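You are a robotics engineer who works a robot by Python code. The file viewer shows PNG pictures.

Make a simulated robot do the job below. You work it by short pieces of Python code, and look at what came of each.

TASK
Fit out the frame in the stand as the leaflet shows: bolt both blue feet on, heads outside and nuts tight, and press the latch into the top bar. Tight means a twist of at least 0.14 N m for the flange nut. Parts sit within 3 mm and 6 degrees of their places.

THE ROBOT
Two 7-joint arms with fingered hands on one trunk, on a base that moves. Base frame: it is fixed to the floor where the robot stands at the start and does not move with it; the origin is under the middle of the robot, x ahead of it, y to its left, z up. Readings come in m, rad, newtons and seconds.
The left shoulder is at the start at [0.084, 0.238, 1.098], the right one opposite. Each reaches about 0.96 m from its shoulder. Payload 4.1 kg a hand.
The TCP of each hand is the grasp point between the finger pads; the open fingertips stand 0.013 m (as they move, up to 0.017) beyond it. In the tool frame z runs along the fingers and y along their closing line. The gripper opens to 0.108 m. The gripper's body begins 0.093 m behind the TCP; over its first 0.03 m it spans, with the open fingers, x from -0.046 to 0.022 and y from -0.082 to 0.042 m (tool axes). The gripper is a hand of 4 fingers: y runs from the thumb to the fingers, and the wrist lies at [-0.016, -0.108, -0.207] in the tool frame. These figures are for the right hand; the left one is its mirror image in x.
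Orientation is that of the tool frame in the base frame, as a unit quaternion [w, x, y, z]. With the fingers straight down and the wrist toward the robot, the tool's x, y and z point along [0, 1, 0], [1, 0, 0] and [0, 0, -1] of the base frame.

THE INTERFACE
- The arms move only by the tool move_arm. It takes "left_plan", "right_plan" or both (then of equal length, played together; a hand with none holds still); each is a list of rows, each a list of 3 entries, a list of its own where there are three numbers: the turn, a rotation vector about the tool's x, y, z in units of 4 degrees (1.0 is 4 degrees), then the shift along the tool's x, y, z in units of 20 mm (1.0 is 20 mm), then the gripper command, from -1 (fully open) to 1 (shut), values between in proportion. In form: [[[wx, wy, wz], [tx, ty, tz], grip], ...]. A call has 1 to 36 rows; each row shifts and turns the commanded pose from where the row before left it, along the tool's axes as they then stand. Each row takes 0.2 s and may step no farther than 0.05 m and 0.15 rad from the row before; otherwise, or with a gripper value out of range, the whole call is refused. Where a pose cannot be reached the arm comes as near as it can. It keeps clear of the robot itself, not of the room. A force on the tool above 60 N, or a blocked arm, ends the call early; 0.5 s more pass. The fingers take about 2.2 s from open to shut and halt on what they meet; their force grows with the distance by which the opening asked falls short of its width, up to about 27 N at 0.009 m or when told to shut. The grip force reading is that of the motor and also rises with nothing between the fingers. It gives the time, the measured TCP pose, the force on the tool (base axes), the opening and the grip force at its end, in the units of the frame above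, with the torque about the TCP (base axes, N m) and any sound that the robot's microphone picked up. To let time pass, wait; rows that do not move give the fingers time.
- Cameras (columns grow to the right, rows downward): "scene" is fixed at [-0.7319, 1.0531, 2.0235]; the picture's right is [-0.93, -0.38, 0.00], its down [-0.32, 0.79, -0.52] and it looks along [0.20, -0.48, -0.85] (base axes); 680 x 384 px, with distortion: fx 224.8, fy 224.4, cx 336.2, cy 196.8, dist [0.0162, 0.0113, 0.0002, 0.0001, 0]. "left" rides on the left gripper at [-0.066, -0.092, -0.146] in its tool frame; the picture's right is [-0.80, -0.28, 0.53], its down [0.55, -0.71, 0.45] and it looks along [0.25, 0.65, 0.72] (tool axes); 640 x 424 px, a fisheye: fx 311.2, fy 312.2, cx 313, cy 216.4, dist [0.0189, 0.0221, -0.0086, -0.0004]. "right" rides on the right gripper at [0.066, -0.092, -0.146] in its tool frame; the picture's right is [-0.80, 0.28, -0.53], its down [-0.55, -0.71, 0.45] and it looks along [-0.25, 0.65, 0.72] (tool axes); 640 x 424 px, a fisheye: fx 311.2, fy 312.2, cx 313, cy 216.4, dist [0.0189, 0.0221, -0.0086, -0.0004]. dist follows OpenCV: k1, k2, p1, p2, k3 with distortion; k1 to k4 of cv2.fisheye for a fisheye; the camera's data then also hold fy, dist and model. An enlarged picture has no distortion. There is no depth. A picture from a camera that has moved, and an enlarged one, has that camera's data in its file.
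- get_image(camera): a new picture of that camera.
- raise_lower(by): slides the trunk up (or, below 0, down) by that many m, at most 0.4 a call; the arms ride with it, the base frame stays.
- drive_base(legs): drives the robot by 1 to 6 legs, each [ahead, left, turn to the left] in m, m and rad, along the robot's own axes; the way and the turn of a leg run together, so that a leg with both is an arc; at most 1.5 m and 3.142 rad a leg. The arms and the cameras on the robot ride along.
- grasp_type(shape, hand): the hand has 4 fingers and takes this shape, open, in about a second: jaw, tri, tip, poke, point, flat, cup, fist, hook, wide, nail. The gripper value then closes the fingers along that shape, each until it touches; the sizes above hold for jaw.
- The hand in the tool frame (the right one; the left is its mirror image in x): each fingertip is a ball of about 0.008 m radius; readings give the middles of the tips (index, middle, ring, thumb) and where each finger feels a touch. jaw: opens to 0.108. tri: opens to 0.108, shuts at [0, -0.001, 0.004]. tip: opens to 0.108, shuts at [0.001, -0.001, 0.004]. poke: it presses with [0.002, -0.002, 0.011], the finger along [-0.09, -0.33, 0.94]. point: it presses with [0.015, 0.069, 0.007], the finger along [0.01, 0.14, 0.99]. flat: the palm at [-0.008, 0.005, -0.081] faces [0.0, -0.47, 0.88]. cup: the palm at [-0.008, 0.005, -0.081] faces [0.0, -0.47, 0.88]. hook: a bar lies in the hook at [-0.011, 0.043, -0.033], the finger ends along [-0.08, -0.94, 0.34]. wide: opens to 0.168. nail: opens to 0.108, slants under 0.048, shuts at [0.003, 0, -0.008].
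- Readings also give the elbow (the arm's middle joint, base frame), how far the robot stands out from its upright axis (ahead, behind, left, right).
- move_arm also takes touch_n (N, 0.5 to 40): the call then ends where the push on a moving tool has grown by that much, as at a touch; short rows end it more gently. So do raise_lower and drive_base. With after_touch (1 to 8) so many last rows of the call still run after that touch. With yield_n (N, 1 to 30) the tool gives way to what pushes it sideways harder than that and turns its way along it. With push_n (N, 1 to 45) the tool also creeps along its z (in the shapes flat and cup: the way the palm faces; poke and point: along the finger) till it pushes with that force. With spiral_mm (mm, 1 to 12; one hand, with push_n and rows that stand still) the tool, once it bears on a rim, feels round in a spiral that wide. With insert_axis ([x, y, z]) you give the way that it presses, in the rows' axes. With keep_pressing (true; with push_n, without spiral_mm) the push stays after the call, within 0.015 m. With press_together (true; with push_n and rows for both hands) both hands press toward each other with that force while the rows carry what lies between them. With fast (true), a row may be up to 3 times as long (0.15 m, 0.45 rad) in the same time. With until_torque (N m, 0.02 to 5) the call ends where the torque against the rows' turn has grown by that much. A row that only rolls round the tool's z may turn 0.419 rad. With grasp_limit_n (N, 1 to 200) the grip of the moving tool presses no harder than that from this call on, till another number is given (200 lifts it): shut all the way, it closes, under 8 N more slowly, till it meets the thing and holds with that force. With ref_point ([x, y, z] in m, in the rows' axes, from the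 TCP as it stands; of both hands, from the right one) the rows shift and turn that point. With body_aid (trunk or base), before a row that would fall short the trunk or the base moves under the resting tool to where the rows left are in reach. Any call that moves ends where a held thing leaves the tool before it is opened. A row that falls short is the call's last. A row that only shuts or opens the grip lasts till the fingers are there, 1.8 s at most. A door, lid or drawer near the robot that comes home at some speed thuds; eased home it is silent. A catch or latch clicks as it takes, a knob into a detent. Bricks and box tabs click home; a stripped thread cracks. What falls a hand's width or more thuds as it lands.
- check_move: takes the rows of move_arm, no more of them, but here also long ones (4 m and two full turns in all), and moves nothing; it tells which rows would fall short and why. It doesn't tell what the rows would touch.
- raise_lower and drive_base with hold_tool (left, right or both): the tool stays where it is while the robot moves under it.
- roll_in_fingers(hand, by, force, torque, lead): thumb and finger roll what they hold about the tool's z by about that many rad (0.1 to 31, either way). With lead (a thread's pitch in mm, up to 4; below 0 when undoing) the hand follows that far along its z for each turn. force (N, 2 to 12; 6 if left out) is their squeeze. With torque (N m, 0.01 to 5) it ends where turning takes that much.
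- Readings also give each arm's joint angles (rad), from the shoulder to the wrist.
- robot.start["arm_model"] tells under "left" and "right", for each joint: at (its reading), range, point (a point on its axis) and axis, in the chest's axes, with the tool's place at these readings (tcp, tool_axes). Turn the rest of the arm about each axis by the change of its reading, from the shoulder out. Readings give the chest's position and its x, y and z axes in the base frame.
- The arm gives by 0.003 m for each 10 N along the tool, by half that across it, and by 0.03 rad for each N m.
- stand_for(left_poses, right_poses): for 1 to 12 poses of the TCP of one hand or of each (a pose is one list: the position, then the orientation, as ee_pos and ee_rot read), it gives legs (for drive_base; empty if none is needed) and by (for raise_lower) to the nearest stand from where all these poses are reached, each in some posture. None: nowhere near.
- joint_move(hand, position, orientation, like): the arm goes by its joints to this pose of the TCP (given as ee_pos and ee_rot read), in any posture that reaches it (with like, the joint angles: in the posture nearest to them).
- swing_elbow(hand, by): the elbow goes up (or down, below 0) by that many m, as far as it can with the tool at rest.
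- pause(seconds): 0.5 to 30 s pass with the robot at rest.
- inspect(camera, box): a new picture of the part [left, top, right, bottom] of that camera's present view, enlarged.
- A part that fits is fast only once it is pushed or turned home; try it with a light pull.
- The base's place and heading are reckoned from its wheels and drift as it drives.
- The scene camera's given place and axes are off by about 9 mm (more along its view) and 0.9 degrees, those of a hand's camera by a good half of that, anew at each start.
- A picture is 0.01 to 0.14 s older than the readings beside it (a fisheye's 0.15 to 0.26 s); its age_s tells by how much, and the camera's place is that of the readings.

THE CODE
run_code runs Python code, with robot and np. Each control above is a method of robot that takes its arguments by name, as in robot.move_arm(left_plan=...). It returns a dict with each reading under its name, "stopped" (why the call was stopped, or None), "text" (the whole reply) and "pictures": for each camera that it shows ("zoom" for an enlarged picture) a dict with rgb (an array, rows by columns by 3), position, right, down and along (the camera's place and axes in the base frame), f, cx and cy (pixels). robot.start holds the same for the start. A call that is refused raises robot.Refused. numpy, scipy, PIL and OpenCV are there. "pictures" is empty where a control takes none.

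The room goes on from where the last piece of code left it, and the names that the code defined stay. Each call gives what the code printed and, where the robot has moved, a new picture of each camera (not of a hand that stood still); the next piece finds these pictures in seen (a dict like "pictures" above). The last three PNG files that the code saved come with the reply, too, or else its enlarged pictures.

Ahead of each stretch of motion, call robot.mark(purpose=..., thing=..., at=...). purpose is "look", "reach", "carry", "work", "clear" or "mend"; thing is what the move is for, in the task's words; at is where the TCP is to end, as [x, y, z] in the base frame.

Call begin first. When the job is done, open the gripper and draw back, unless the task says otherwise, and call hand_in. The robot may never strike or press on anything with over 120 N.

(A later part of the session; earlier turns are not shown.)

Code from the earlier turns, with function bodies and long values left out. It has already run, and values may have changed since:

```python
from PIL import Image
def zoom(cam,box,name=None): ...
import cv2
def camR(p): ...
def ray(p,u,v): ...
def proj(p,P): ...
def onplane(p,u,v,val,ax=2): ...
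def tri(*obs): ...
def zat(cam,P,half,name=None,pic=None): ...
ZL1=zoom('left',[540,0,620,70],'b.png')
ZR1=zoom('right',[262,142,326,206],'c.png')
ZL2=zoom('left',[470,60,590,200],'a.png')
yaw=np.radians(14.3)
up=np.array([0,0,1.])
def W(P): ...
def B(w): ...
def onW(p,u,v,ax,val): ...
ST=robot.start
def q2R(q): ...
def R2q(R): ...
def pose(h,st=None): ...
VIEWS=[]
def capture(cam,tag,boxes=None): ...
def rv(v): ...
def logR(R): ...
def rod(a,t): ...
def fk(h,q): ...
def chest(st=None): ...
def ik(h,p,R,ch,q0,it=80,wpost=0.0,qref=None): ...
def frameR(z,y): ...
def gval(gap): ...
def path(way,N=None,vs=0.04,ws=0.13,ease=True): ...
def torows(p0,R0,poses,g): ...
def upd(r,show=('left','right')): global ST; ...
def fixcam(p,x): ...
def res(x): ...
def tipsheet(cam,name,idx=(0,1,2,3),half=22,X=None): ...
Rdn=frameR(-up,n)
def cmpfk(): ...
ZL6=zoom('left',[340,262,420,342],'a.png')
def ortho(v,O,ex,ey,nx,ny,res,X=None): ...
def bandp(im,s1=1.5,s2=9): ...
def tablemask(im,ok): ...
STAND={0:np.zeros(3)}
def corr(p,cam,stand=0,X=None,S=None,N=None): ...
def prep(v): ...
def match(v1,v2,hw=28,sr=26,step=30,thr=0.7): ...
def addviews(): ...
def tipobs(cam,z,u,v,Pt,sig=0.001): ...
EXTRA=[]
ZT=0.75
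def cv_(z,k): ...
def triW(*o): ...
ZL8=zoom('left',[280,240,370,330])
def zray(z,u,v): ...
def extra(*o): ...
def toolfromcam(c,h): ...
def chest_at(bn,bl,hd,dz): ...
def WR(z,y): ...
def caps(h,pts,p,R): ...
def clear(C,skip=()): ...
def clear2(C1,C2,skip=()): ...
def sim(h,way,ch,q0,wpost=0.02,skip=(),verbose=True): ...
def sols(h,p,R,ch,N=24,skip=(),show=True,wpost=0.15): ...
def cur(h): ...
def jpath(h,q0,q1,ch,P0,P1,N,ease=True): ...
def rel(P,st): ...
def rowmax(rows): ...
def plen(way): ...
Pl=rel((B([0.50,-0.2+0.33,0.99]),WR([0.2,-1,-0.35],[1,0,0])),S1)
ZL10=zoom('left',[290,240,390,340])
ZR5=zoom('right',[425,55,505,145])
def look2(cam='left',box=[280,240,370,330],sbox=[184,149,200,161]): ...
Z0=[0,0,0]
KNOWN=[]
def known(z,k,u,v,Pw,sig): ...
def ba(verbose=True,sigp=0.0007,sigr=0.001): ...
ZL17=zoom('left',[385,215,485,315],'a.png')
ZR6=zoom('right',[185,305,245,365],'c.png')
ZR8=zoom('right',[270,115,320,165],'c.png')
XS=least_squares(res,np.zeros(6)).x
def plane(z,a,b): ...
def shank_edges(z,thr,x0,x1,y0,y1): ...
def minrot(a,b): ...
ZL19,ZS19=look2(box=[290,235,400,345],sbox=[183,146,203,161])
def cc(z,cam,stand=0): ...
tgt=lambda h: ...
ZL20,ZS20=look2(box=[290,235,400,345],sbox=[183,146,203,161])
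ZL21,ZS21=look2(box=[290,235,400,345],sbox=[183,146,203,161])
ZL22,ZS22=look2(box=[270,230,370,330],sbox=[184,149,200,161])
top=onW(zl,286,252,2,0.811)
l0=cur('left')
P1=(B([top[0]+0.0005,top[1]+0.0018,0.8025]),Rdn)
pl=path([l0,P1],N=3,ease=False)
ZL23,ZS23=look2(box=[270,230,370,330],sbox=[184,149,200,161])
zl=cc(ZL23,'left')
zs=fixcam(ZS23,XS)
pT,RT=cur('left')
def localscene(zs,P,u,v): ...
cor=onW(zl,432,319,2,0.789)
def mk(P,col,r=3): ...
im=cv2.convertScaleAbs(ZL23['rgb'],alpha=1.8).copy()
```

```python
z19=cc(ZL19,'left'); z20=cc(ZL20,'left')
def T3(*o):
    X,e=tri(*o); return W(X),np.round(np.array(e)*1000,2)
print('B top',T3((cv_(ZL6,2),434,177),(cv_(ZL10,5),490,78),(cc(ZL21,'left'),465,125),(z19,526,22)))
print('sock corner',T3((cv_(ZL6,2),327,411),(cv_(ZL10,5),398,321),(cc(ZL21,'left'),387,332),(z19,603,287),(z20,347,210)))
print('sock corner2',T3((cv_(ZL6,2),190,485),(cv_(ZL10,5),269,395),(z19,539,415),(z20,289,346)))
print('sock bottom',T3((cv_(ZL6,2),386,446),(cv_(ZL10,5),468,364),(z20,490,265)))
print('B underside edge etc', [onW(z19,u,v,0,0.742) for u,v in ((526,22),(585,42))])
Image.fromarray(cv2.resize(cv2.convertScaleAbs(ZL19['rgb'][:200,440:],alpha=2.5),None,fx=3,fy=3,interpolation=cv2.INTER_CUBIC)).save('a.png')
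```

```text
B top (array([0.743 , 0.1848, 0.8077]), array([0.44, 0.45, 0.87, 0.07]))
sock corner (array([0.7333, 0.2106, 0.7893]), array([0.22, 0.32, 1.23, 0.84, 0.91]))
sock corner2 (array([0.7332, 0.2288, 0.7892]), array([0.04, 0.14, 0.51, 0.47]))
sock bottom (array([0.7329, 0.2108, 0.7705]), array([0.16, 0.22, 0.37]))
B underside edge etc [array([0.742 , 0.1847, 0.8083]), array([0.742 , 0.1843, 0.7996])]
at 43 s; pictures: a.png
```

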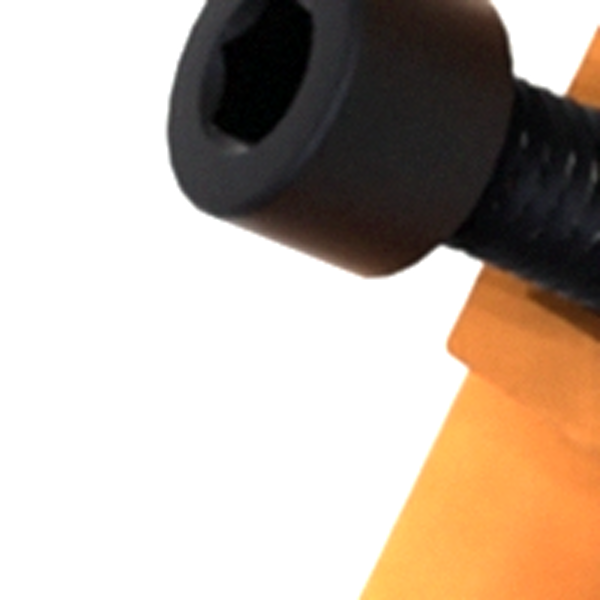

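```python
KNOWN.clear(); known(ZL8,3,213,209,[0.7428,0.2197,0.8075],0.001)
del EXTRA[5]; del EXTRA[0]
l0=cur('left'); P1=(B([0.7425,0.22,0.8055]),Rdn)
robot.mark(purpose='mend',thing='bolt for the left foot',at=P1[0].tolist())
r=upd(robot.move_arm(left_plan=torows(*l0,[l0,P1],[gval(0.025),gval(0.04)]),grasp_limit_n=10),('left',))
r=upd(robot.grasp_type(shape='tri',hand='left'),('left',))
ba()
ZL24,_=look2(box=[280,240,370,330],sbox=None); print(W(cur('left')[0]))
```

```text
t 44.8 stopped: None
left W [0.7422 0.22   0.8042] F(W) [-0.5529  1.0697  0.4   ] T(W) [-0.0171 -0.0266  0.01  ] gap 0.0379 gf 0.0 elbowW [0.3729 0.394  0.8542] q [0.464, 0.724, -0.227, 1.88, 0.456, -1.576, 0.705]
  > left joints allow a turn about the tool's z of: [3.665, -0.873]
t 45.7 stopped: None
left W [0.7422 0.2199 0.8041] F(W) [0.2204 0.4598 0.2   ] T(W) [-0.0293 -0.0338 -0.04  ] gap 0.1002 gf 0.0 elbowW [0.3729 0.394  0.8542] q [0.464, 0.723, -0.227, 1.88, 0.456, -1.576, 0.705]

left [ -1.0882   4.9542  -1.562   -0.7502   3.1331 -10.1601] +- [0.731  0.7639 0.8279 0.5329 0.538  0.8786] 
right [-13.134    3.0624   9.2307  -6.3126  -1.0979  -3.7013] +- [0.8604 0.9227 1.0317 0.6855 0.5973 1.0877] 
zt 0.7615 +- 0.0007 stands {}
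bad pairs {}
tips [[-0.1, 0.5, -0.4], [0.4, 0.8, -1.0], [-0.2, 3.3, -2.6], [0.0, 0.7, -0.7], [-1.0, 0.8, -1.4], [-0.9, -0.6, -0.8]] 
extra [0.29 0.26 0.73 0.87 0.96 0.43 0.5  0.13 0.27 0.63 0.46 1.01 1.06 0.51 0.28 0.11 0.26]
N last [[-0.3  0.1 -0.9  0.2  0.3 -0.4]
 [ 0.8  0.7 -0.5  1.4  0.5  0.2]
 [-0.9  0.1  0.4  0.3  0.7  0.7]
 [-0.1 -0.4 -0.  -0.3  0.5  0.9]]
[0.7418 0.2207 0.8041]
at 46 s; pictures: scene, left, a.png
```

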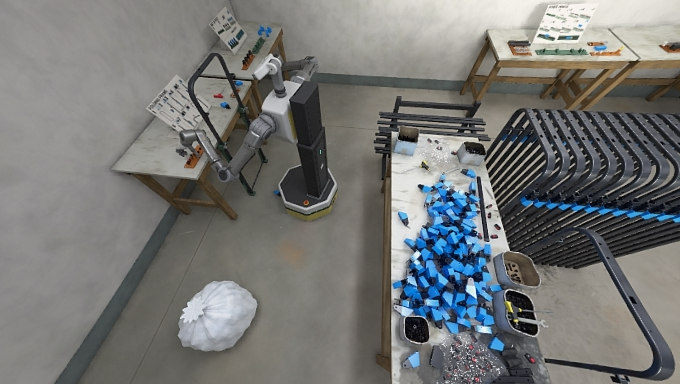

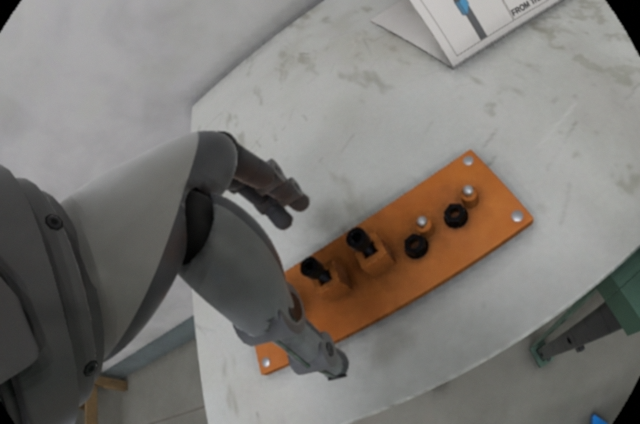

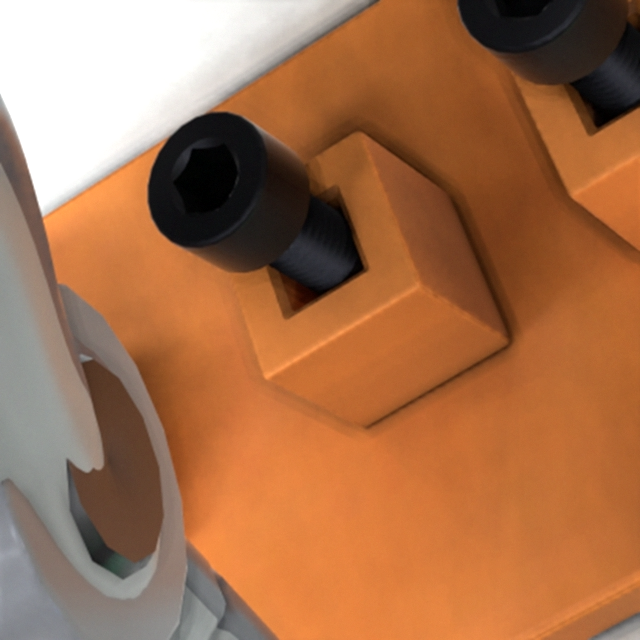

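```python
top=onW(cc(ZL24,'left'),206,178,2,0.8077); print('top',top)
l0=cur('left'); P1=(B([top[0]-0.0015,top[1]+0.0003,0.8048]),Rdn); print(W(P1[0]-l0[0]))
r=upd(robot.move_arm(left_plan=torows(*l0,path([l0,P1],N=7,ease=False),np.linspace(gval(0.09),gval(0.02),7)),grasp_limit_n=10),('left',))
r=upd(robot.move_arm(left_plan=[[Z0,Z0,1.0]],grasp_limit_n=6),('left',)); print(ST['left_fingertips'],W(cur('left')[0]))
ZL25,ZS25=look2()
```

```text
top [0.7434 0.22   0.8077]
[ 0.0001 -0.0005  0.0007]
t 51.1 stopped: None
left W [0.7403 0.2182 0.8052] F(W) [0.076 0.703 0.4  ] T(W) [0.0462 0.0192 0.    ] gap 0.0189 gf 0.1 elbowW [0.3705 0.3923 0.8494] q [0.459, 0.721, -0.223, 1.887, 0.45, -1.569, 0.709]
  > left joints allow a turn about the tool's z of: [3.665, -0.873]
t 52.2 stopped: None
left W [0.7405 0.2183 0.805 ] F(W) [0.3173 0.4351 0.7   ] T(W) [-0.0072  0.0122 -0.02  ] gap 0.0038 gf 4.2 elbowW [0.3705 0.3923 0.8494] q [0.459, 0.721, -0.225, 1.887, 0.45, -1.569, 0.709]
  > left_touch: [[-0.005, 0.0044, 0.0037], [0.0051, 0.0063, 0.0043], -, [-0.0003, -0.0047, 0.0029]]
  > left joints allow a turn about the tool's z of: [3.665, -0.873]
[[-0.0094, 0.009, 0.005], [0.0088, 0.0087, 0.0046], [0.0265, -0.0078, -0.0622], [-0.0013, -0.0115, 0.0028]] [0.7423 0.2194 0.804 ]
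at 52 s; pictures: scene, left, a.png, b.png
```

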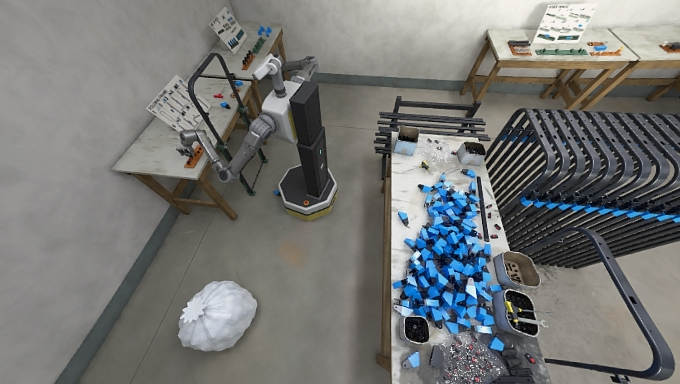

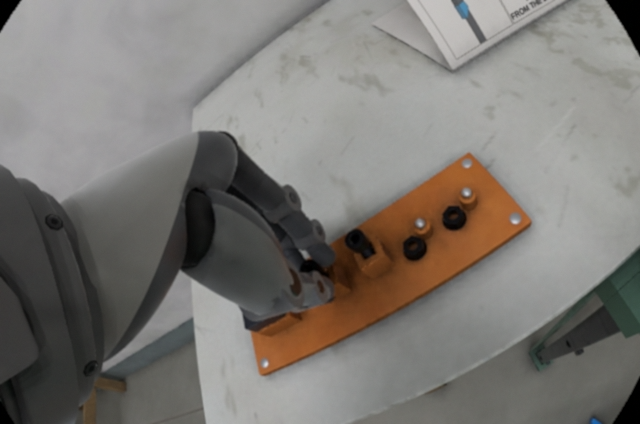

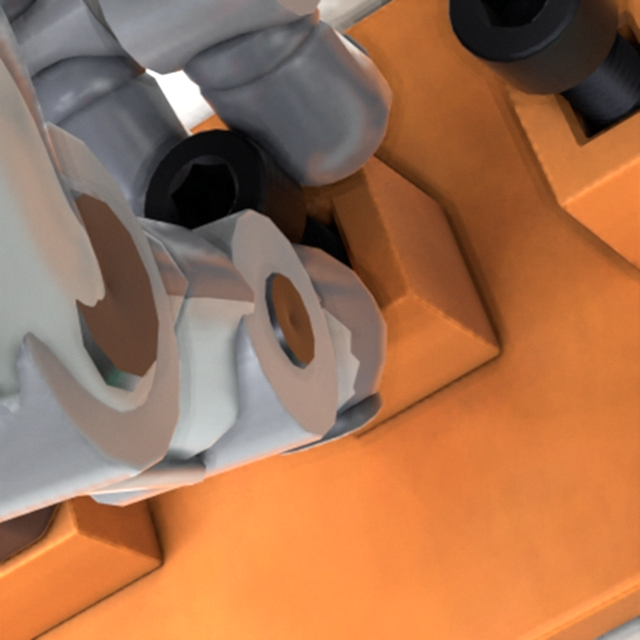

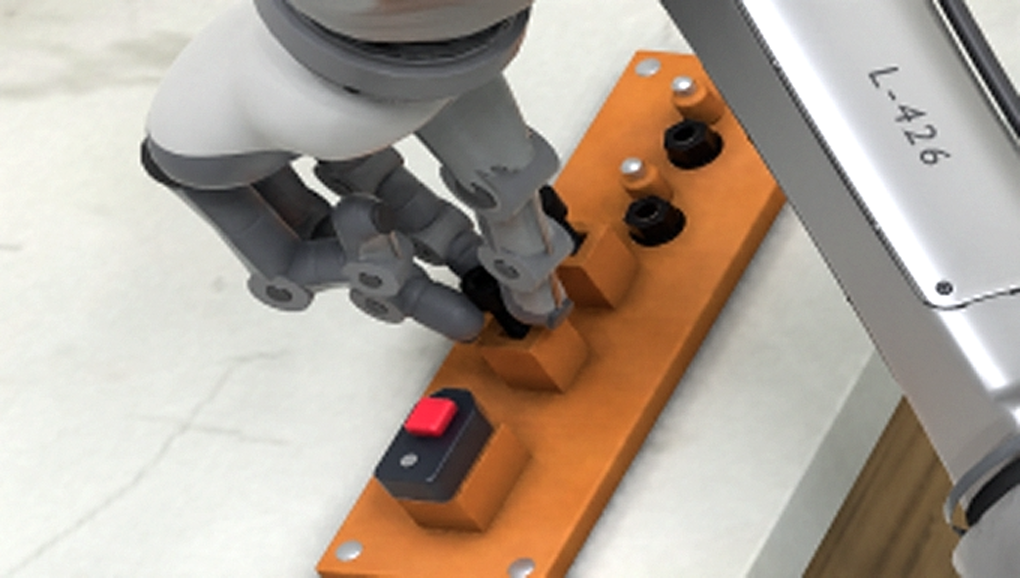

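```python
l0=cur('left'); Pm=(B([0.72,0.228,0.895]),Rdn@rv(0.25*logR(Rdn.T@Pl[1])))
robot.mark(purpose='carry',thing='bolt for the left foot',at=Pm[0].tolist())
lift=[(l0[0]+up*z,l0[1]) for z in (0.003,0.009,0.016,0.024,0.034,0.046)]
pl=lift+path([lift[-1],Pm],N=5,ease=False)
r=upd(robot.move_arm(left_plan=torows(*l0,pl,1.0)),('left',)); print(ST['left_fingertips'])
ZL26,ZS26=look2(box=[280,240,380,340],sbox=[183,136,207,156])
```

```text
t 55.0 stopped: None
left W [0.719  0.2281 0.8977] F(W) [-0.4617 -0.1919 -0.4   ] T(W) [-0.0097  0.0025 -0.01  ] gap 0.0035 gf 4.3 elbowW [0.3721 0.411  0.8656] q [0.454, 0.756, 0.07, 2.005, 0.789, -1.642, 0.724]
  > left_touch: [[-0.0047, 0.0051, 0.0044], [0.0045, 0.0057, 0.0046], -, [0.0, -0.0054, 0.0028]]
  > left joints allow a turn about the tool's z of: [3.665, -2.094]
[[-0.0091, 0.0099, 0.0043], [0.009, 0.009, 0.0046], [0.0271, -0.0064, -0.0675], [-0.0013, -0.0115, 0.0028]]
at 55 s; pictures: scene, left, a.png, b.png
```

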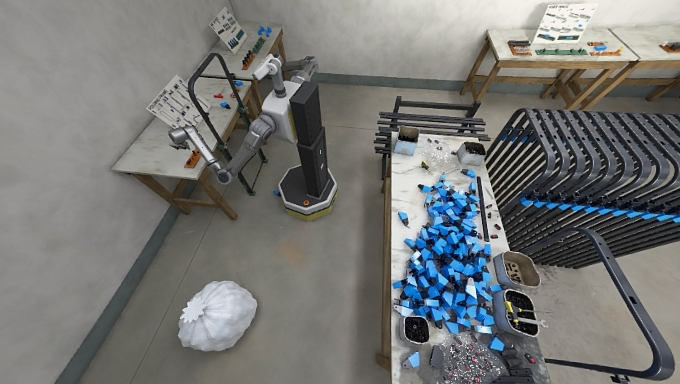

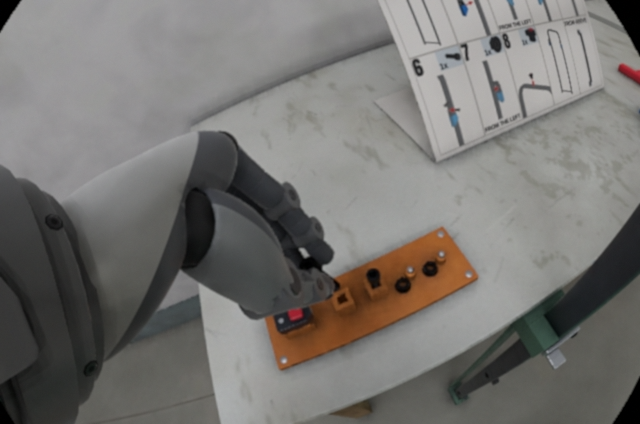

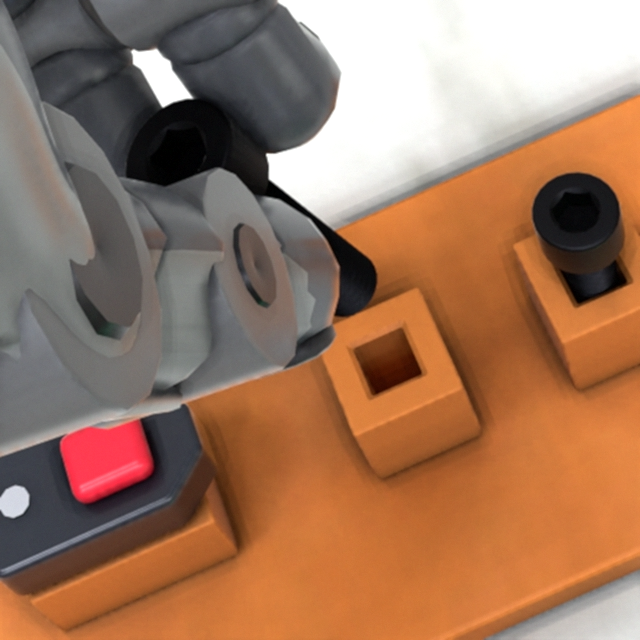

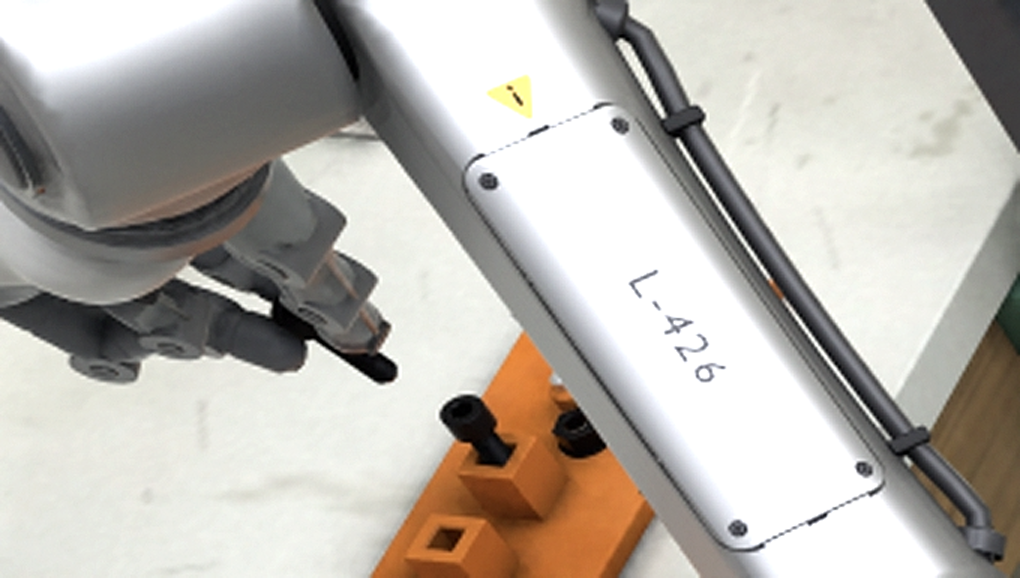

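```python
l0=cur('left')
robot.mark(purpose='carry',thing='bolt for the left foot',at=Pl[0].tolist())
pl=path([l0,Pl],vs=0.025,ws=0.11)
r=upd(robot.move_arm(left_plan=torows(*l0,pl,1.0)),('left',))
ZL27,_=look2(box=[280,240,380,340],sbox=None)
for nm,a,b in (('slv top out back',(20,209),(283,34)),('slv top front out',(174,244),(367,124)),('slv top front in',(277,147),(405,138)),('slv bot out back',(44,424),(97,208)),('slv hole',(58,400),(139,189)),('leg hole',(68,491),(40,286)),('loop a bottom',(288,455),(369,271))):
    print(nm,triW((ZL2,0,*a),(ZL17,6,*b)))
z17=cv_(ZL17,6); z2=cv_(ZL2,0)
print('block outline',[onW(z17,*q,1,0.057).round(4).tolist() for q in ((158,280),(160,315),(175,338),(203,349),(228,342),(250,322))],'hole',[onW(z17,*q,1,0.057).round(4).tolist() for q in ((180,295),(226,297),(202,270),(205,320))])
print('block inner front',onW(z2,284,515,0,0.5842),onW(z17,278,344,0,0.5842))
z6=cv_(ZR6,7)
print('f2 tip',triW((ZR6,7,331,404),(ZL17,6,497,487)),'short corner',triW((ZR6,7,480,190),(ZL17,6,436,440)),'edge short',triW((ZR6,7,493,270),(ZL17,6,411,401)),'edge long',triW((ZR6,7,398,488),(ZL17,6,437,408)))
print('f2 bottom',onW(z6,166,352,2,ZT),onW(z6,332,144,2,ZT))
print('f1',[triW((ZR1,1,*a),(ZL1,0,*b))[0] for a,b in (((377,164),(218,516)),((468,340),(305,486)),((398,400),(333,496)),((273,294),(279,531)))],triW((ZR1,1,268,409),(ZL17,6,194,482)))
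z8=cv_(ZR8,7); c3=triW((ZR1,1,398,400),(ZR8,7,346,374),(ZL17,6,203,447))[0]; print('c3',c3)
print('f1 section',[onW(z8,*q,1,c3[1]+0.001).round(4).tolist() for q in ((232,347),(346,374),(240,305),(258,305),(339,322),(354,322))])
ZR9=zoom('right',[205,255,275,315],'b.png')
```

```text
t 57.4 stopped: None
left W [0.5838 0.1925 0.9833] F(W) [ 0.3363 -0.7049 -0.9   ] T(W) [-0.0437 -0.0095  0.    ] gap 0.0027 gf 4.3 elbowW [0.2711 0.3514 0.7676] q [0.206, 0.424, 0.649, 2.33, 1.393, -1.522, 0.983]
  > left_touch: [[-0.0049, 0.0068, 0.0038], [0.0056, 0.0056, 0.005], -, [-0.0009, -0.0052, 0.0035]]
  > left joints allow a turn about the tool's z of: [3.665, -2.793]
slv top out back (array([0.6299, 0.0338, 1.0313]), array([0.19, 0.19]))
slv top front out (array([0.606 , 0.0344, 1.0315]), array([0.14, 0.14]))
slv top front in (array([0.6061, 0.017 , 1.0312]), array([0.12, 0.12]))
slv bot out back (array([0.6299, 0.0346, 0.9816]), array([0.42, 0.42]))
slv hole (array([0.6263, 0.0349, 0.9909]), array([0.07, 0.07]))
leg hole (array([0.6263, 0.0345, 0.9616]), array([0.54, 0.54]))
loop a bottom (array([0.5812, 0.0482, 1.0183]), array([0.05, 0.05]))
block outline [[0.6005, 0.057, 0.9911], [0.5955, 0.057, 0.9875], [0.5907, 0.057, 0.9872], [0.586, 0.057, 0.9901], [0.5842, 0.057, 0.9944], [0.5844, 0.057, 0.9997]] hole [[0.5958, 0.057, 0.9926], [0.5902, 0.057, 0.999], [0.5966, 0.057, 0.9986], [0.5896, 0.057, 0.9935]]
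block inner front [0.5842 0.0407 0.9933] [0.5842 0.0406 0.9957]
f2 tip (array([ 0.7049, -0.7355,  0.7869]), array([0.38, 0.38])) short corner (array([ 0.7368, -0.7004,  0.7869]), array([0.4, 0.4])) edge short (array([ 0.7649, -0.7104,  0.787 ]), array([0.14, 0.14])) edge long (array([ 0.7621, -0.7459,  0.7864]), array([0.14, 0.14]))
f2 bottom [ 0.7038 -0.736   0.7615] [ 0.7353 -0.7009  0.7615]
f1 [array([ 0.7852, -0.3907,  0.7862]), array([ 0.7454, -0.4181,  0.7869]), array([ 0.7206, -0.4026,  0.7872]), array([ 0.7326, -0.3697,  0.7868])] (array([ 0.7032, -0.373 ,  0.7869]), array([0.13, 0.13]))
c3 [ 0.7213 -0.4026  0.7873]
f1 section [[0.7227, -0.4016, 0.7613], [0.7224, -0.4016, 0.7871], [0.7086, -0.4016, 0.764], [0.7073, -0.4016, 0.7681], [0.7064, -0.4016, 0.7859], [0.7053, -0.4016, 0.7893]]
at 57 s; pictures: scene, left, a.png, b.png
```

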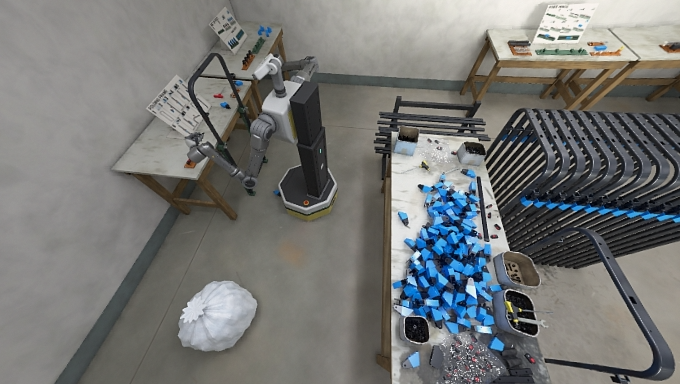

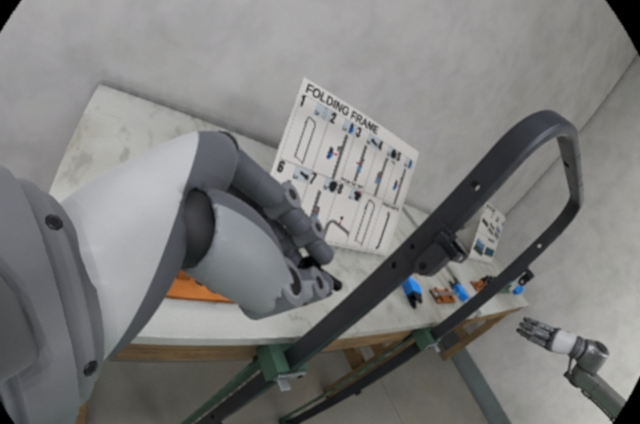

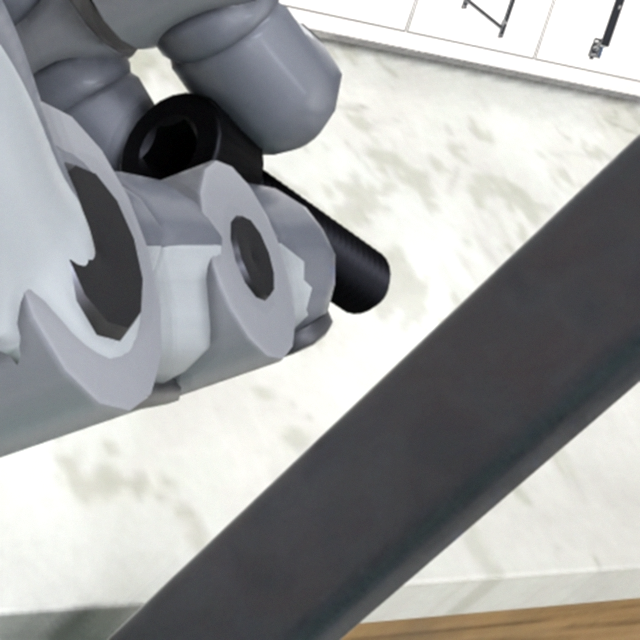

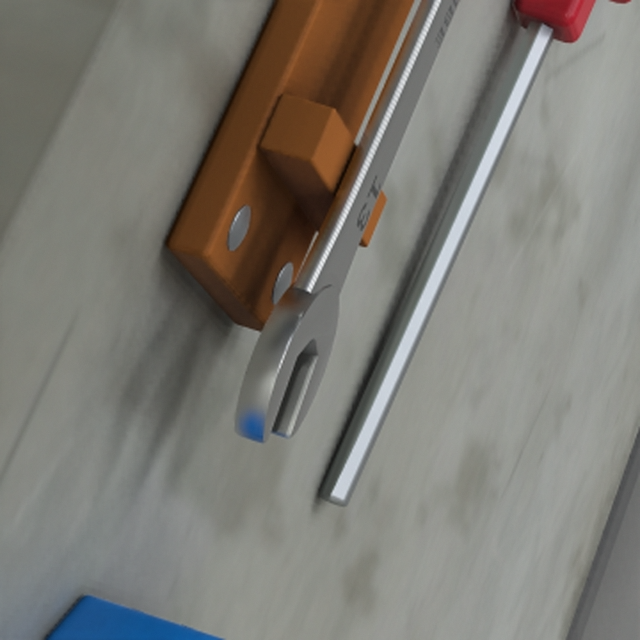

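```python
def legto(bn,bl,hd,stand=None):
    x,y,h=ST['robot x, y, heading']; S=STAND[CURS if stand is None else stand]
    p=rod(up,S[2])@np.array([x,y,0])+np.array([S[0],S[1],0]); h=h+S[2]
    t=yaw+np.radians(hd)-h; d=rod(up,-h-t/2)@(B([bn,bl,0])-p)/np.sinc(t/2/np.pi)
    return [float(d[0]),float(d[1]),float(t)]
CURS=0
z9=cv_(ZR9,7); print('spanner',[onW(z9,*q,2,0.781) for q in ((262,438),(292,432),(300,290))],'rest',onW(z9,170,248,2,ZT),onW(z9,240,322,2,ZT))
z1=cv_(ZR1,1); c=[onW(z1,*q,2,0.787) for q in ((273,294),(398,400),(377,162),(470,340),(268,409))]
uu=(c[0]-c[2]); uu/=np.linalg.norm(uu); ss=np.array([-uu[1],uu[0],0]); print([( round((x-c[4])@uu,4),round((x-c[4])@ss,4)) for x in c], np.degrees(np.arctan2(uu[1],uu[0])))
leg=legto(-0.02,-0.19,0); print(leg)
robot.mark(purpose='reach',thing='first blue foot',at=B([0.63,-0.715,0.90]).tolist())
r=upd(robot.drive_base(legs=[leg])); print(ST['robot x, y, heading'])
r=upd(robot.grasp_type(shape='tip',hand='right'),('right',))
```

```text
spanner [array([ 0.7272, -0.6711,  0.781 ]), array([ 0.7426, -0.6667,  0.781 ]), array([ 0.7145, -0.6487,  0.781 ])] rest [ 0.7034 -0.6504  0.7615] [ 0.7523 -0.6501  0.7615]
[(np.float64(-0.0274), np.float64(-0.0138)), (np.float64(-0.0271), np.float64(0.0213)), (np.float64(-0.0831), np.float64(-0.0138)), (np.float64(-0.0571), np.float64(0.027)), (np.float64(0.0), np.float64(0.0))] 158.51313270571572
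[0.003039676179624244, -0.19362475496447176, 0.25058208303518914]
t 59.6 stopped: None
left W [0.4959 0.1425 0.9842] F(W) [-0.0228  0.3154  0.2   ] T(W) [-0.0388  0.0099  0.    ] gap 0.0027 gf 4.2 elbowW [0.1546 0.221  0.7625] q [0.206, 0.422, 0.651, 2.328, 1.395, -1.518, 0.974]
right W [ 0.6333 -0.7098  0.8951] F(W) [ 0.6308  0.0456 -0.1   ] T(W) [-0.0049 -0.0194 -0.01  ] gap 0.0661 gf 0.1 elbowW [ 0.1237 -0.8072  1.0419] q [0.223, 1.442, -0.473, 1.435, -0.367, 0.703, 0.344]
  > left_touch: [[-0.0048, 0.0063, 0.0037], [0.004, 0.0065, 0.0037], -, [-0.0004, -0.0034, 0.0026]]
[0.0279, -0.1938, 0.253]
t 60.5 stopped: None
right W [ 0.6333 -0.71    0.895 ] F(W) [0.2945 0.7505 0.6   ] T(W) [-0.0243 -0.0144 -0.01  ] gap 0.1024 gf 0.1 elbowW [ 0.1243 -0.8047  1.0408] q [0.223, 1.442, -0.473, 1.435, -0.367, 0.703, 0.344]
  > left_touch: [[-0.0058, 0.0056, 0.0042], [0.0052, 0.0059, 0.0038], -, [-0.0005, -0.0034, 0.0029]]
at 60 s; pictures: scene, right, left
```

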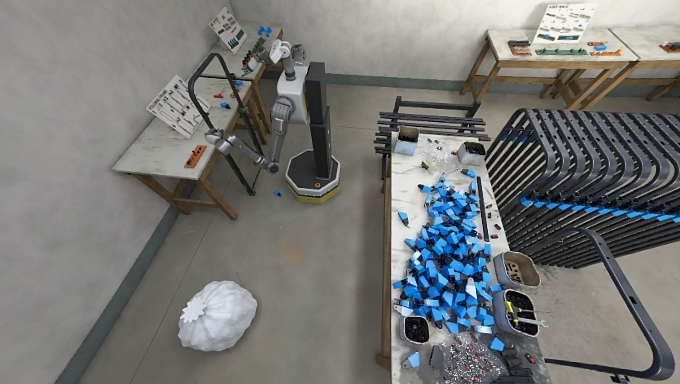

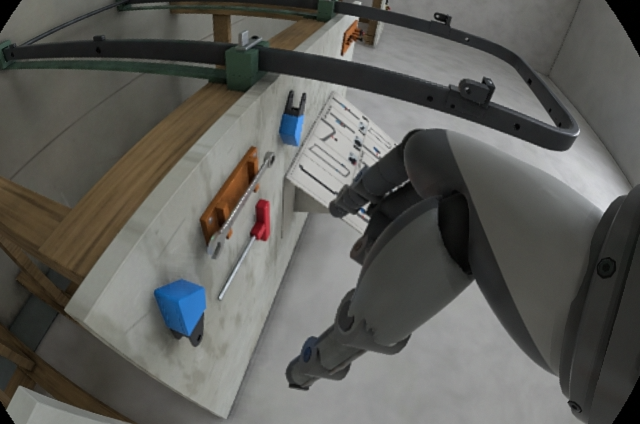

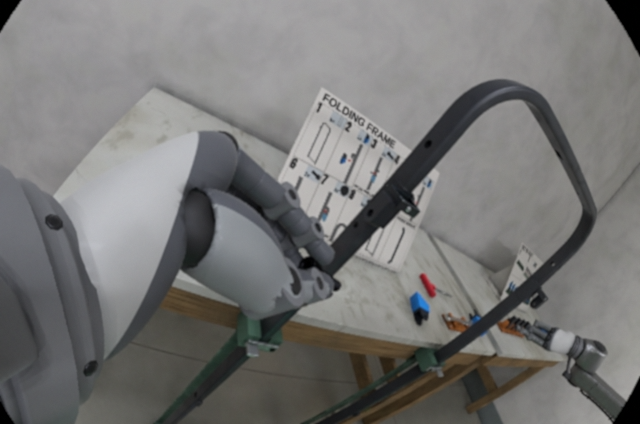

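```python
CURS=1; STAND[1]=np.zeros(3)
def cap(cam,tag):
    v=capture(cam,tag); v['stand']=CURS; return len(VIEWS)-1
k8=cap('right','S1 pre foot2'); k9=cap('left','S1 carry')
ZR10=zoom('right',[140,268,225,353],'a.png'); ZR11=zoom('right',[445,62,510,127]); Image.fromarray(cv2.convertScaleAbs(ZR11['rgb'],alpha=1.8)).save('b.png')
ZL28=zoom('left',[280,240,380,340]); Image.fromarray(cv2.convertScaleAbs(ZL28['rgb'],alpha=1.6)).save('c.png')
ZR12=zoom('right',[215,25,280,90])
addviews(); ba()
```

```text
(7, 8) 159; (0, 9) 91; (1, 9) 115; (4, 9) 132; (6, 9) 39; 
left [-1.6146  4.8464 -2.3214 -0.445   3.1521 -9.7917] +- [0.6065 0.638  0.6599 0.4548 0.5048 0.77  ] 
right [-13.0351   2.7754   8.932   -6.1005  -1.3063  -2.8041] +- [0.8111 0.7786 0.8167 0.6093 0.5513 0.9571] 
zt 0.7611 +- 0.0005 stands {1: array([-0.0002, -0.0005, -0.0016])}
bad pairs {}
tips [[0.0, 0.7, -0.7], [0.6, 1.0, -1.3], [0.0, 3.5, -2.8], [-0.0, 0.5, -0.6], [-1.1, 0.6, -1.3], [-0.9, -0.4, -0.7]] 
extra [0.29 0.27 0.76 0.9  0.96 0.42 0.6  0.08 0.25 0.65 0.49 1.05 1.02 0.82 0.31 0.12 0.24]
N last [[-0.4 -0.3  0.3  0.3  0.7  0.5]
 [-0.4 -0.4 -0.4 -0.4  0.4  0.8]
 [ 0.3  0.3  0.9  0.2  0.   0.2]
 [-0.8  1.  -1.1  0.2  0.2 -0. ]]
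at 60 s; pictures: a.png, b.png, c.png
```

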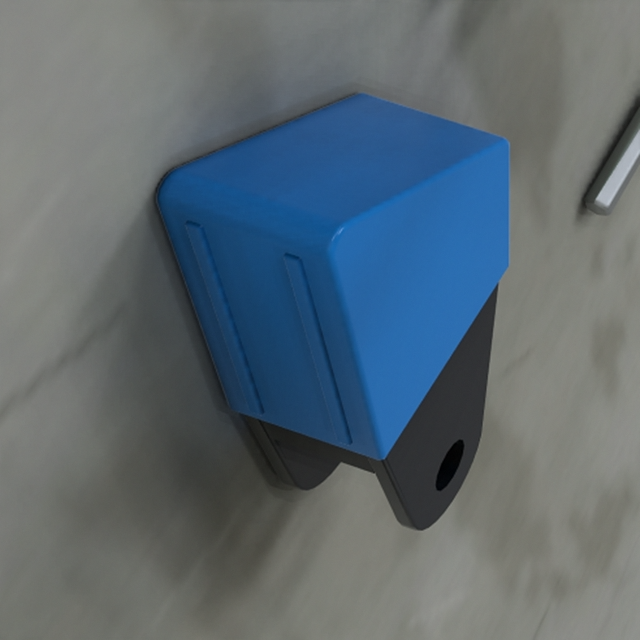

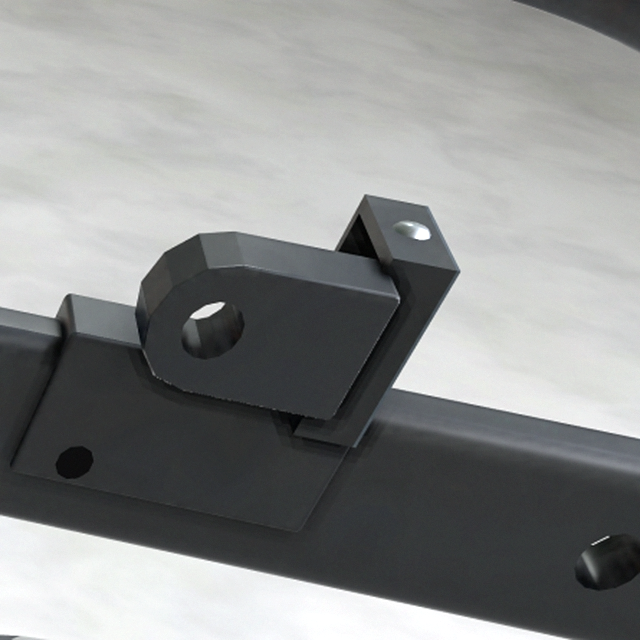

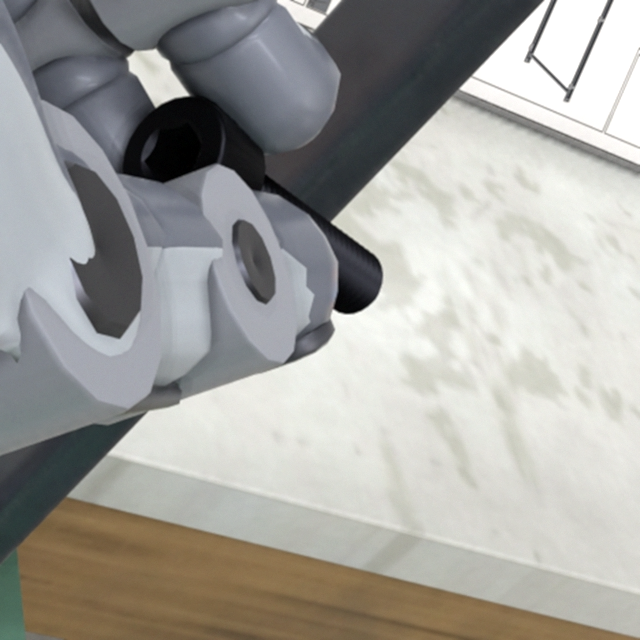

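```python
FM=dict(el=(-0.0274,-0.0138),es=(-0.0271,0.0213),tip=(-0.0831,-0.0138),sc=(-0.0571,0.027),hole=(0,0))
def fit2d(obs):
    A=np.array([FM[k] for k in obs]); Q=np.array([obs[k][:2] for k in obs]); a=A-A.mean(0); q=Q-Q.mean(0)
    t=np.arctan2((a[:,0]*q[:,1]-a[:,1]*q[:,0]).sum(),(a*q).sum()); R2=np.array([[np.cos(t),-np.sin(t)],[np.sin(t),np.cos(t)]])
    o=Q.mean(0)-R2@A.mean(0); print('res mm',np.round((A@R2.T+o-Q)*1000,1).tolist()); return o,t
z=cv_(ZR10,k8); zt=ZT+0.026
o2,t2=fit2d(dict(tip=onW(z,338,225,2,zt),sc=onW(z,510,140,2,zt),es=onW(z,510,268,2,zt),el=onW(z,384,459,2,zt),hole=onW(z,450,465,2,zt-0.0008)))
print(o2,np.degrees(t2), 'hole',triW((ZR10,k8,450,465),(ZR6,7,458,436),(ZL17,6,403,373)),'el',triW((ZR10,k8,384,459),(ZR6,7,398,488),(ZL17,6,437,408)))
print('ear section',[onW(z,*q,1,o2[1]-0.0085).round(4).tolist() for q in ((384,461),(377,473),(338,461),(262,420),(243,417))])
print('R hole',triW((ZR11,k8,213,330),(ZR5,4,196,456)),'loop',triW((ZR11,k8,459,270),(ZR5,4,419,380)),triW((ZR11,k8,429,205),(ZR5,4,250,345)))
u2=B([np.cos(t2),np.sin(t2),0]); s2=B([-np.sin(t2),np.cos(t2),0]); H2=B([o2[0],o2[1],ZT+0.013])
th=np.radians(68); Rg=frameR(np.sin(th)*u2-np.cos(th)*up,s2)
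def toS(P):   # true frame -> odometry frame of the present stand
    S=STAND[CURS]; Rz=rod(up,-S[2]); return Rz@(P[0]-np.array([S[0],S[1],0])),Rz@P[1]
def frS(P):
    S=STAND[CURS]; Rz=rod(up,S[2]); return Rz@P[0]+np.array([S[0],S[1],0]),Rz@P[1]
def now(h): return frS(cur(h))
pinch=H2-0.041*u2+(0.005-0.009)*s2
Pg=(pinch-Rg@np.array([0.001,-0.001,0.004]),Rg); print(W(Pg[0]))
r0=now('right'); Pa=(Pg[0]+0.045*up-0.02*u2,Rg)
pr=path([r0,(Pa[0]+0.02*up-0.025*u2,Rg),Pa],vs=0.025)
_=sim('right',[r0]+pr+[Pg],chest(),ST['right_joint angles'],wpost=0,skip=('index',))
rows=torows(*r0,pr,np.linspace(gval(0.1),gval(0.064),len(pr))); print(robot.check_move(right_plan=rows+torows(*Pa,[Pg],0))['text'][:80])
```

```text
res mm [[1.3, -0.6], [-0.4, 1.1], [-0.0, -0.7], [-0.5, 0.6], [-0.4, -0.4]]
[ 0.7883 -0.7364] -11.88083324265255 hole (array([ 0.7881, -0.7362,  0.7866]), array([0.15, 0.12, 0.07])) el (array([ 0.762 , -0.7449,  0.7864]), array([0.76, 0.67, 0.27]))
ear section [[0.7603, -0.7449, 0.7867], [0.7692, -0.7449, 0.7832], [0.77, -0.7449, 0.7761], [0.7607, -0.7449, 0.7656], [0.7629, -0.7449, 0.7616]]
R hole (array([ 0.5933, -0.4509,  0.9978]), array([2.55, 2.55])) loop (array([ 0.5782, -0.4547,  1.0289]), array([0.54, 0.54])) (array([ 0.5782, -0.4266,  1.0289]), array([0.18, 0.18]))
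[ 0.7443 -0.7302  0.7765]
right err 0.000 margin 0.96 q [ 0.45  1.02 -0.58  0.99 -0.43  0.56  0.12] elbow [ 0.21 -0.74  0.92] (np.float64(0.01), 'thumb', 'table', [0.74, -0.73, 0.78])
every row is in reach
right fingertips at the last pose, as now bent (base frame
at 60 s; pictures: scene
```

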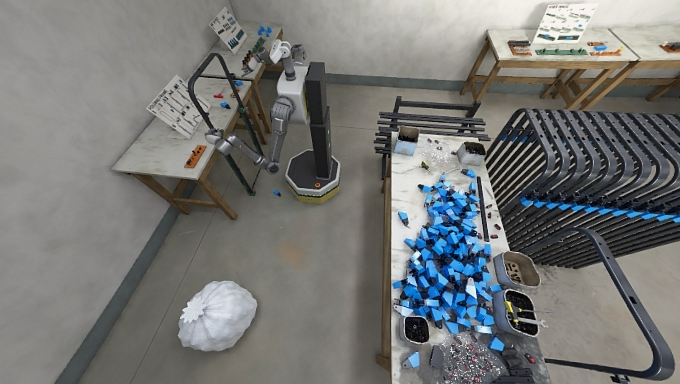

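```python
robot.mark(purpose='reach',thing='first blue foot',at=Pg[0].tolist())
r=upd(robot.move_arm(right_plan=rows),('right',)); print(ST['right_fingertips']); print(W(now('right')[0]-Pa[0])*1000)
k10=cap('right','above foot2')
ZR13=zoom('right',[250,130,440,380]); Image.fromarray(cv2.convertScaleAbs(ZR13['rgb'],alpha=1.6)).save('a.png')
ZS27=zoom('scene',[228,66,252,88]); Image.fromarray(cv2.resize(cv2.convertScaleAbs(ZS27['rgb'],alpha=1.4),None,fx=1.5,fy=1.5,interpolation=cv2.INTER_CUBIC)).save('b.png')
ZL29=zat('left',now('right')[0]-0.02*up,28); Image.fromarray(cv2.convertScaleAbs(ZL29['rgb'],alpha=1.4)).save('c.png')
```

```text
t 62.9 stopped: None
right W [ 0.7258 -0.7245  0.8212] F(W) [-0.0969  0.0247 -0.2   ] T(W) [0.034 0.012 0.02 ] gap 0.064 gf 0.1 elbowW [ 0.1866 -0.7622  0.9493] q [0.387, 1.145, -0.548, 1.19, -0.436, 0.49, 0.223]
  > left_touch: [[-0.0051, 0.0053, 0.0036], [0.0044, 0.0057, 0.0039], -, [-0.0013, -0.0042, 0.0026]]
  > right joints allow a turn about the tool's z of: [2.443, -3.665]
[[-0.0004, 0.0403, 0.0048], [-0.0092, -0.0037, -0.0502], [-0.0275, -0.0083, -0.0601], [-0.0038, -0.0399, 0.0029]]
[ 0.116  -0.6013 -0.9906]
at 63 s; pictures: scene, right, a.png, b.png, c.png
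```

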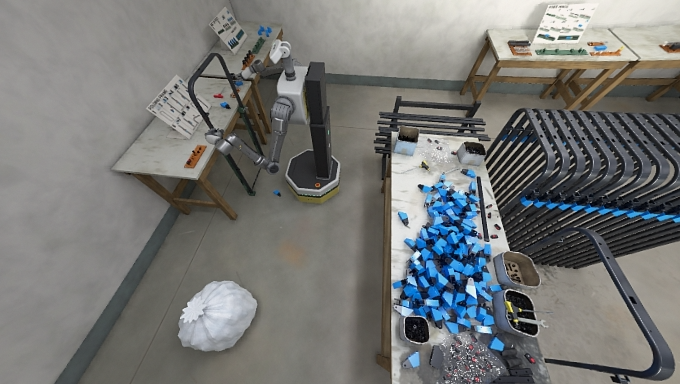

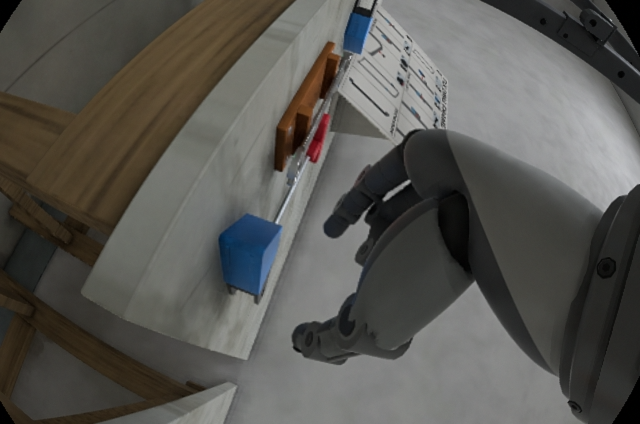

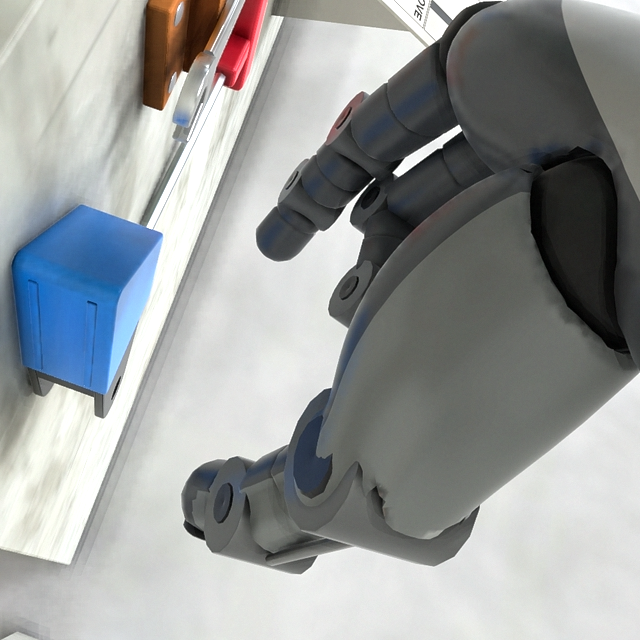

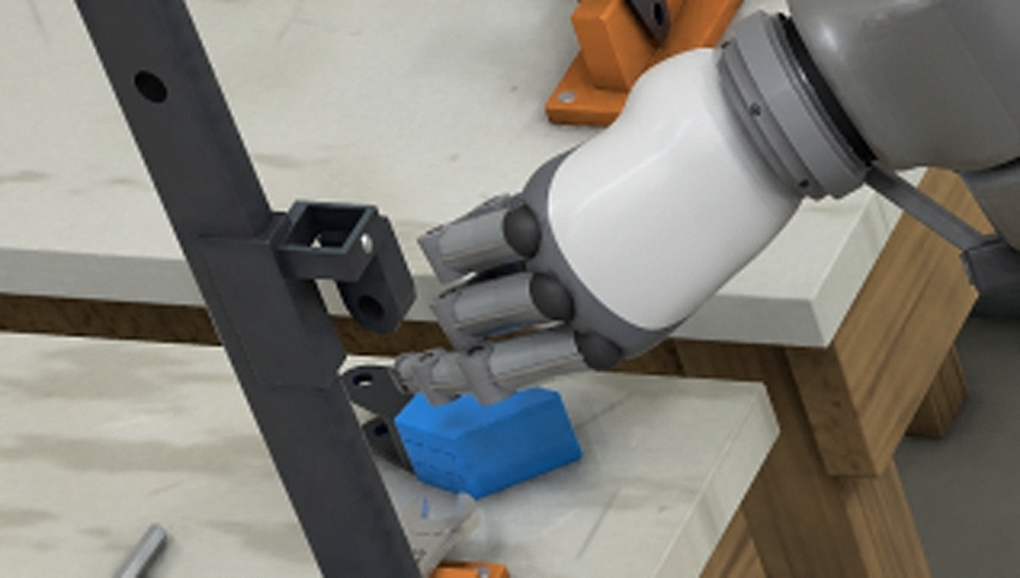

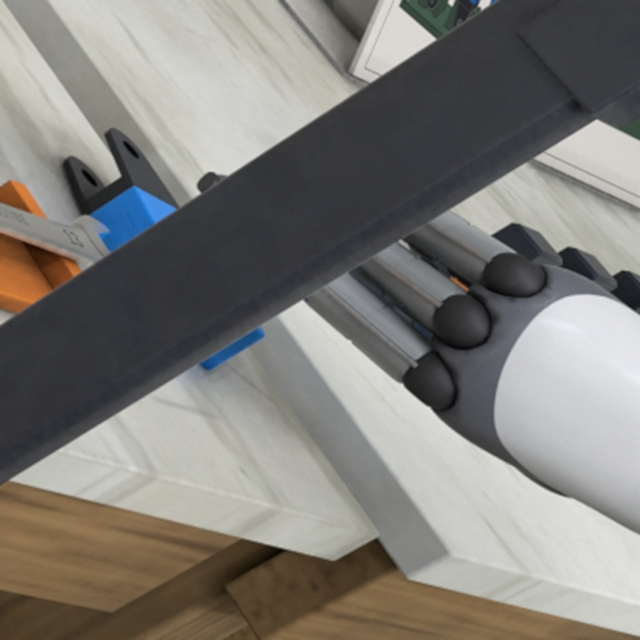

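```python
z=cc(ZR13,'right',CURS); pT,RT=now('right')
def ontool(z,u,v,ax,val,P):
    o,d=ray(z,u,v); o=P[1].T@(o-P[0]); d=P[1].T@d; return o+d*(val-o[ax])/d[ax]
for nm,q,x in (('DIP',(291,181),0.011),('PIP',(343,117),0.015),('tip',(282,238),0.0),('thumb tip',(207,487),-0.003),('th IP',(225,503),0.006)):
    t=ontool(z,*q,0,x,(pT,RT)); print(nm,t,W(Pg[0]+Pg[1]@t))
print('spanner',T3((z,181,139),(cv_(ZR9,7),262,438)))
print('foot tip',T3((z,118,276),(cv_(ZR10,k8),338,225)),'sc',T3((z,161,234),(cv_(ZR10,k8),510,140)),'sc bottom',T3((z,82,205),(cv_(ZR10,k8),358,93)))
```

```text
DIP [ 0.011   0.0467 -0.0113] [ 0.7397 -0.6814  0.7705]
PIP [ 0.015   0.049  -0.0386] [ 0.7139 -0.6737  0.777 ]
tip [0.     0.0421 0.0061] [ 0.7585 -0.6901  0.7742]
thumb tip [-0.003  -0.0346  0.0111] [ 0.7483 -0.7664  0.7751]
th IP [ 0.006  -0.0467 -0.0175] [ 0.7166 -0.7721  0.7775]
spanner (array([ 0.7311, -0.6701,  0.7795]), array([0.54, 0.54]))
foot tip (array([ 0.7143, -0.7267,  0.7809]), array([1.62, 1.62])) sc (array([ 0.749 , -0.6946,  0.7824]), array([0.29, 0.29])) sc bottom (array([ 0.7429, -0.6971,  0.7573]), array([0.4, 0.4]))
at 63 s; pictures: none, as the robot has not moved
```

```python
r0=now('right')
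pr=path([r0,(Pg[0]+0.022*up-0.002*u2,Rg),Pg],N=6)
r=upd(robot.move_arm(right_plan=torows(*r0,pr,gval(0.054)),touch_n=4),('right',)); print(ST['right_fingertips']); print(W(now('right')[0]-Pg[0])*1000)
ZR14=zoom('right',[230,150,420,380]); Image.fromarray(cv2.convertScaleAbs(ZR14['rgb'],alpha=1.6)).save('a.png')
ZS28=zoom('scene',[230,72,250,88]); Image.fromarray(cv2.resize(cv2.convertScaleAbs(ZS28['rgb'],alpha=1.4),None,fx=1.5,fy=1.5,interpolation=cv2.INTER_CUBIC)).save('b.png')
ZL30=zat('left',now('right')[0],20); Image.fromarray(cv2.convertScaleAbs(ZL30['rgb'],alpha=1.4)).save('c.png')
```

```text
t 65.4 stopped: None
right W [ 0.746  -0.7291  0.7776] F(W) [-0.3382  0.2926  0.    ] T(W) [-0.0388  0.0099  0.02  ] gap 0.0548 gf 0.1 elbowW [ 0.2136 -0.7354  0.9251] q [0.44, 1.031, -0.567, 1.016, -0.428, 0.557, 0.117]
  > left_touch: [[-0.0051, 0.006, 0.0038], [0.0044, 0.0053, 0.0045], -, [-0.001, -0.0043, 0.0032]]
  > right joints allow a turn about the tool's z of: [3.665, -3.665]
[[0.0001, 0.0356, 0.0051], [-0.0092, -0.0037, -0.0502], [-0.0275, -0.0083, -0.0601], [-0.0026, -0.0344, 0.0029]]
[ 0.8859 -0.8802  1.2137]
at 65 s; pictures: scene, right, a.png, b.png, c.png
```

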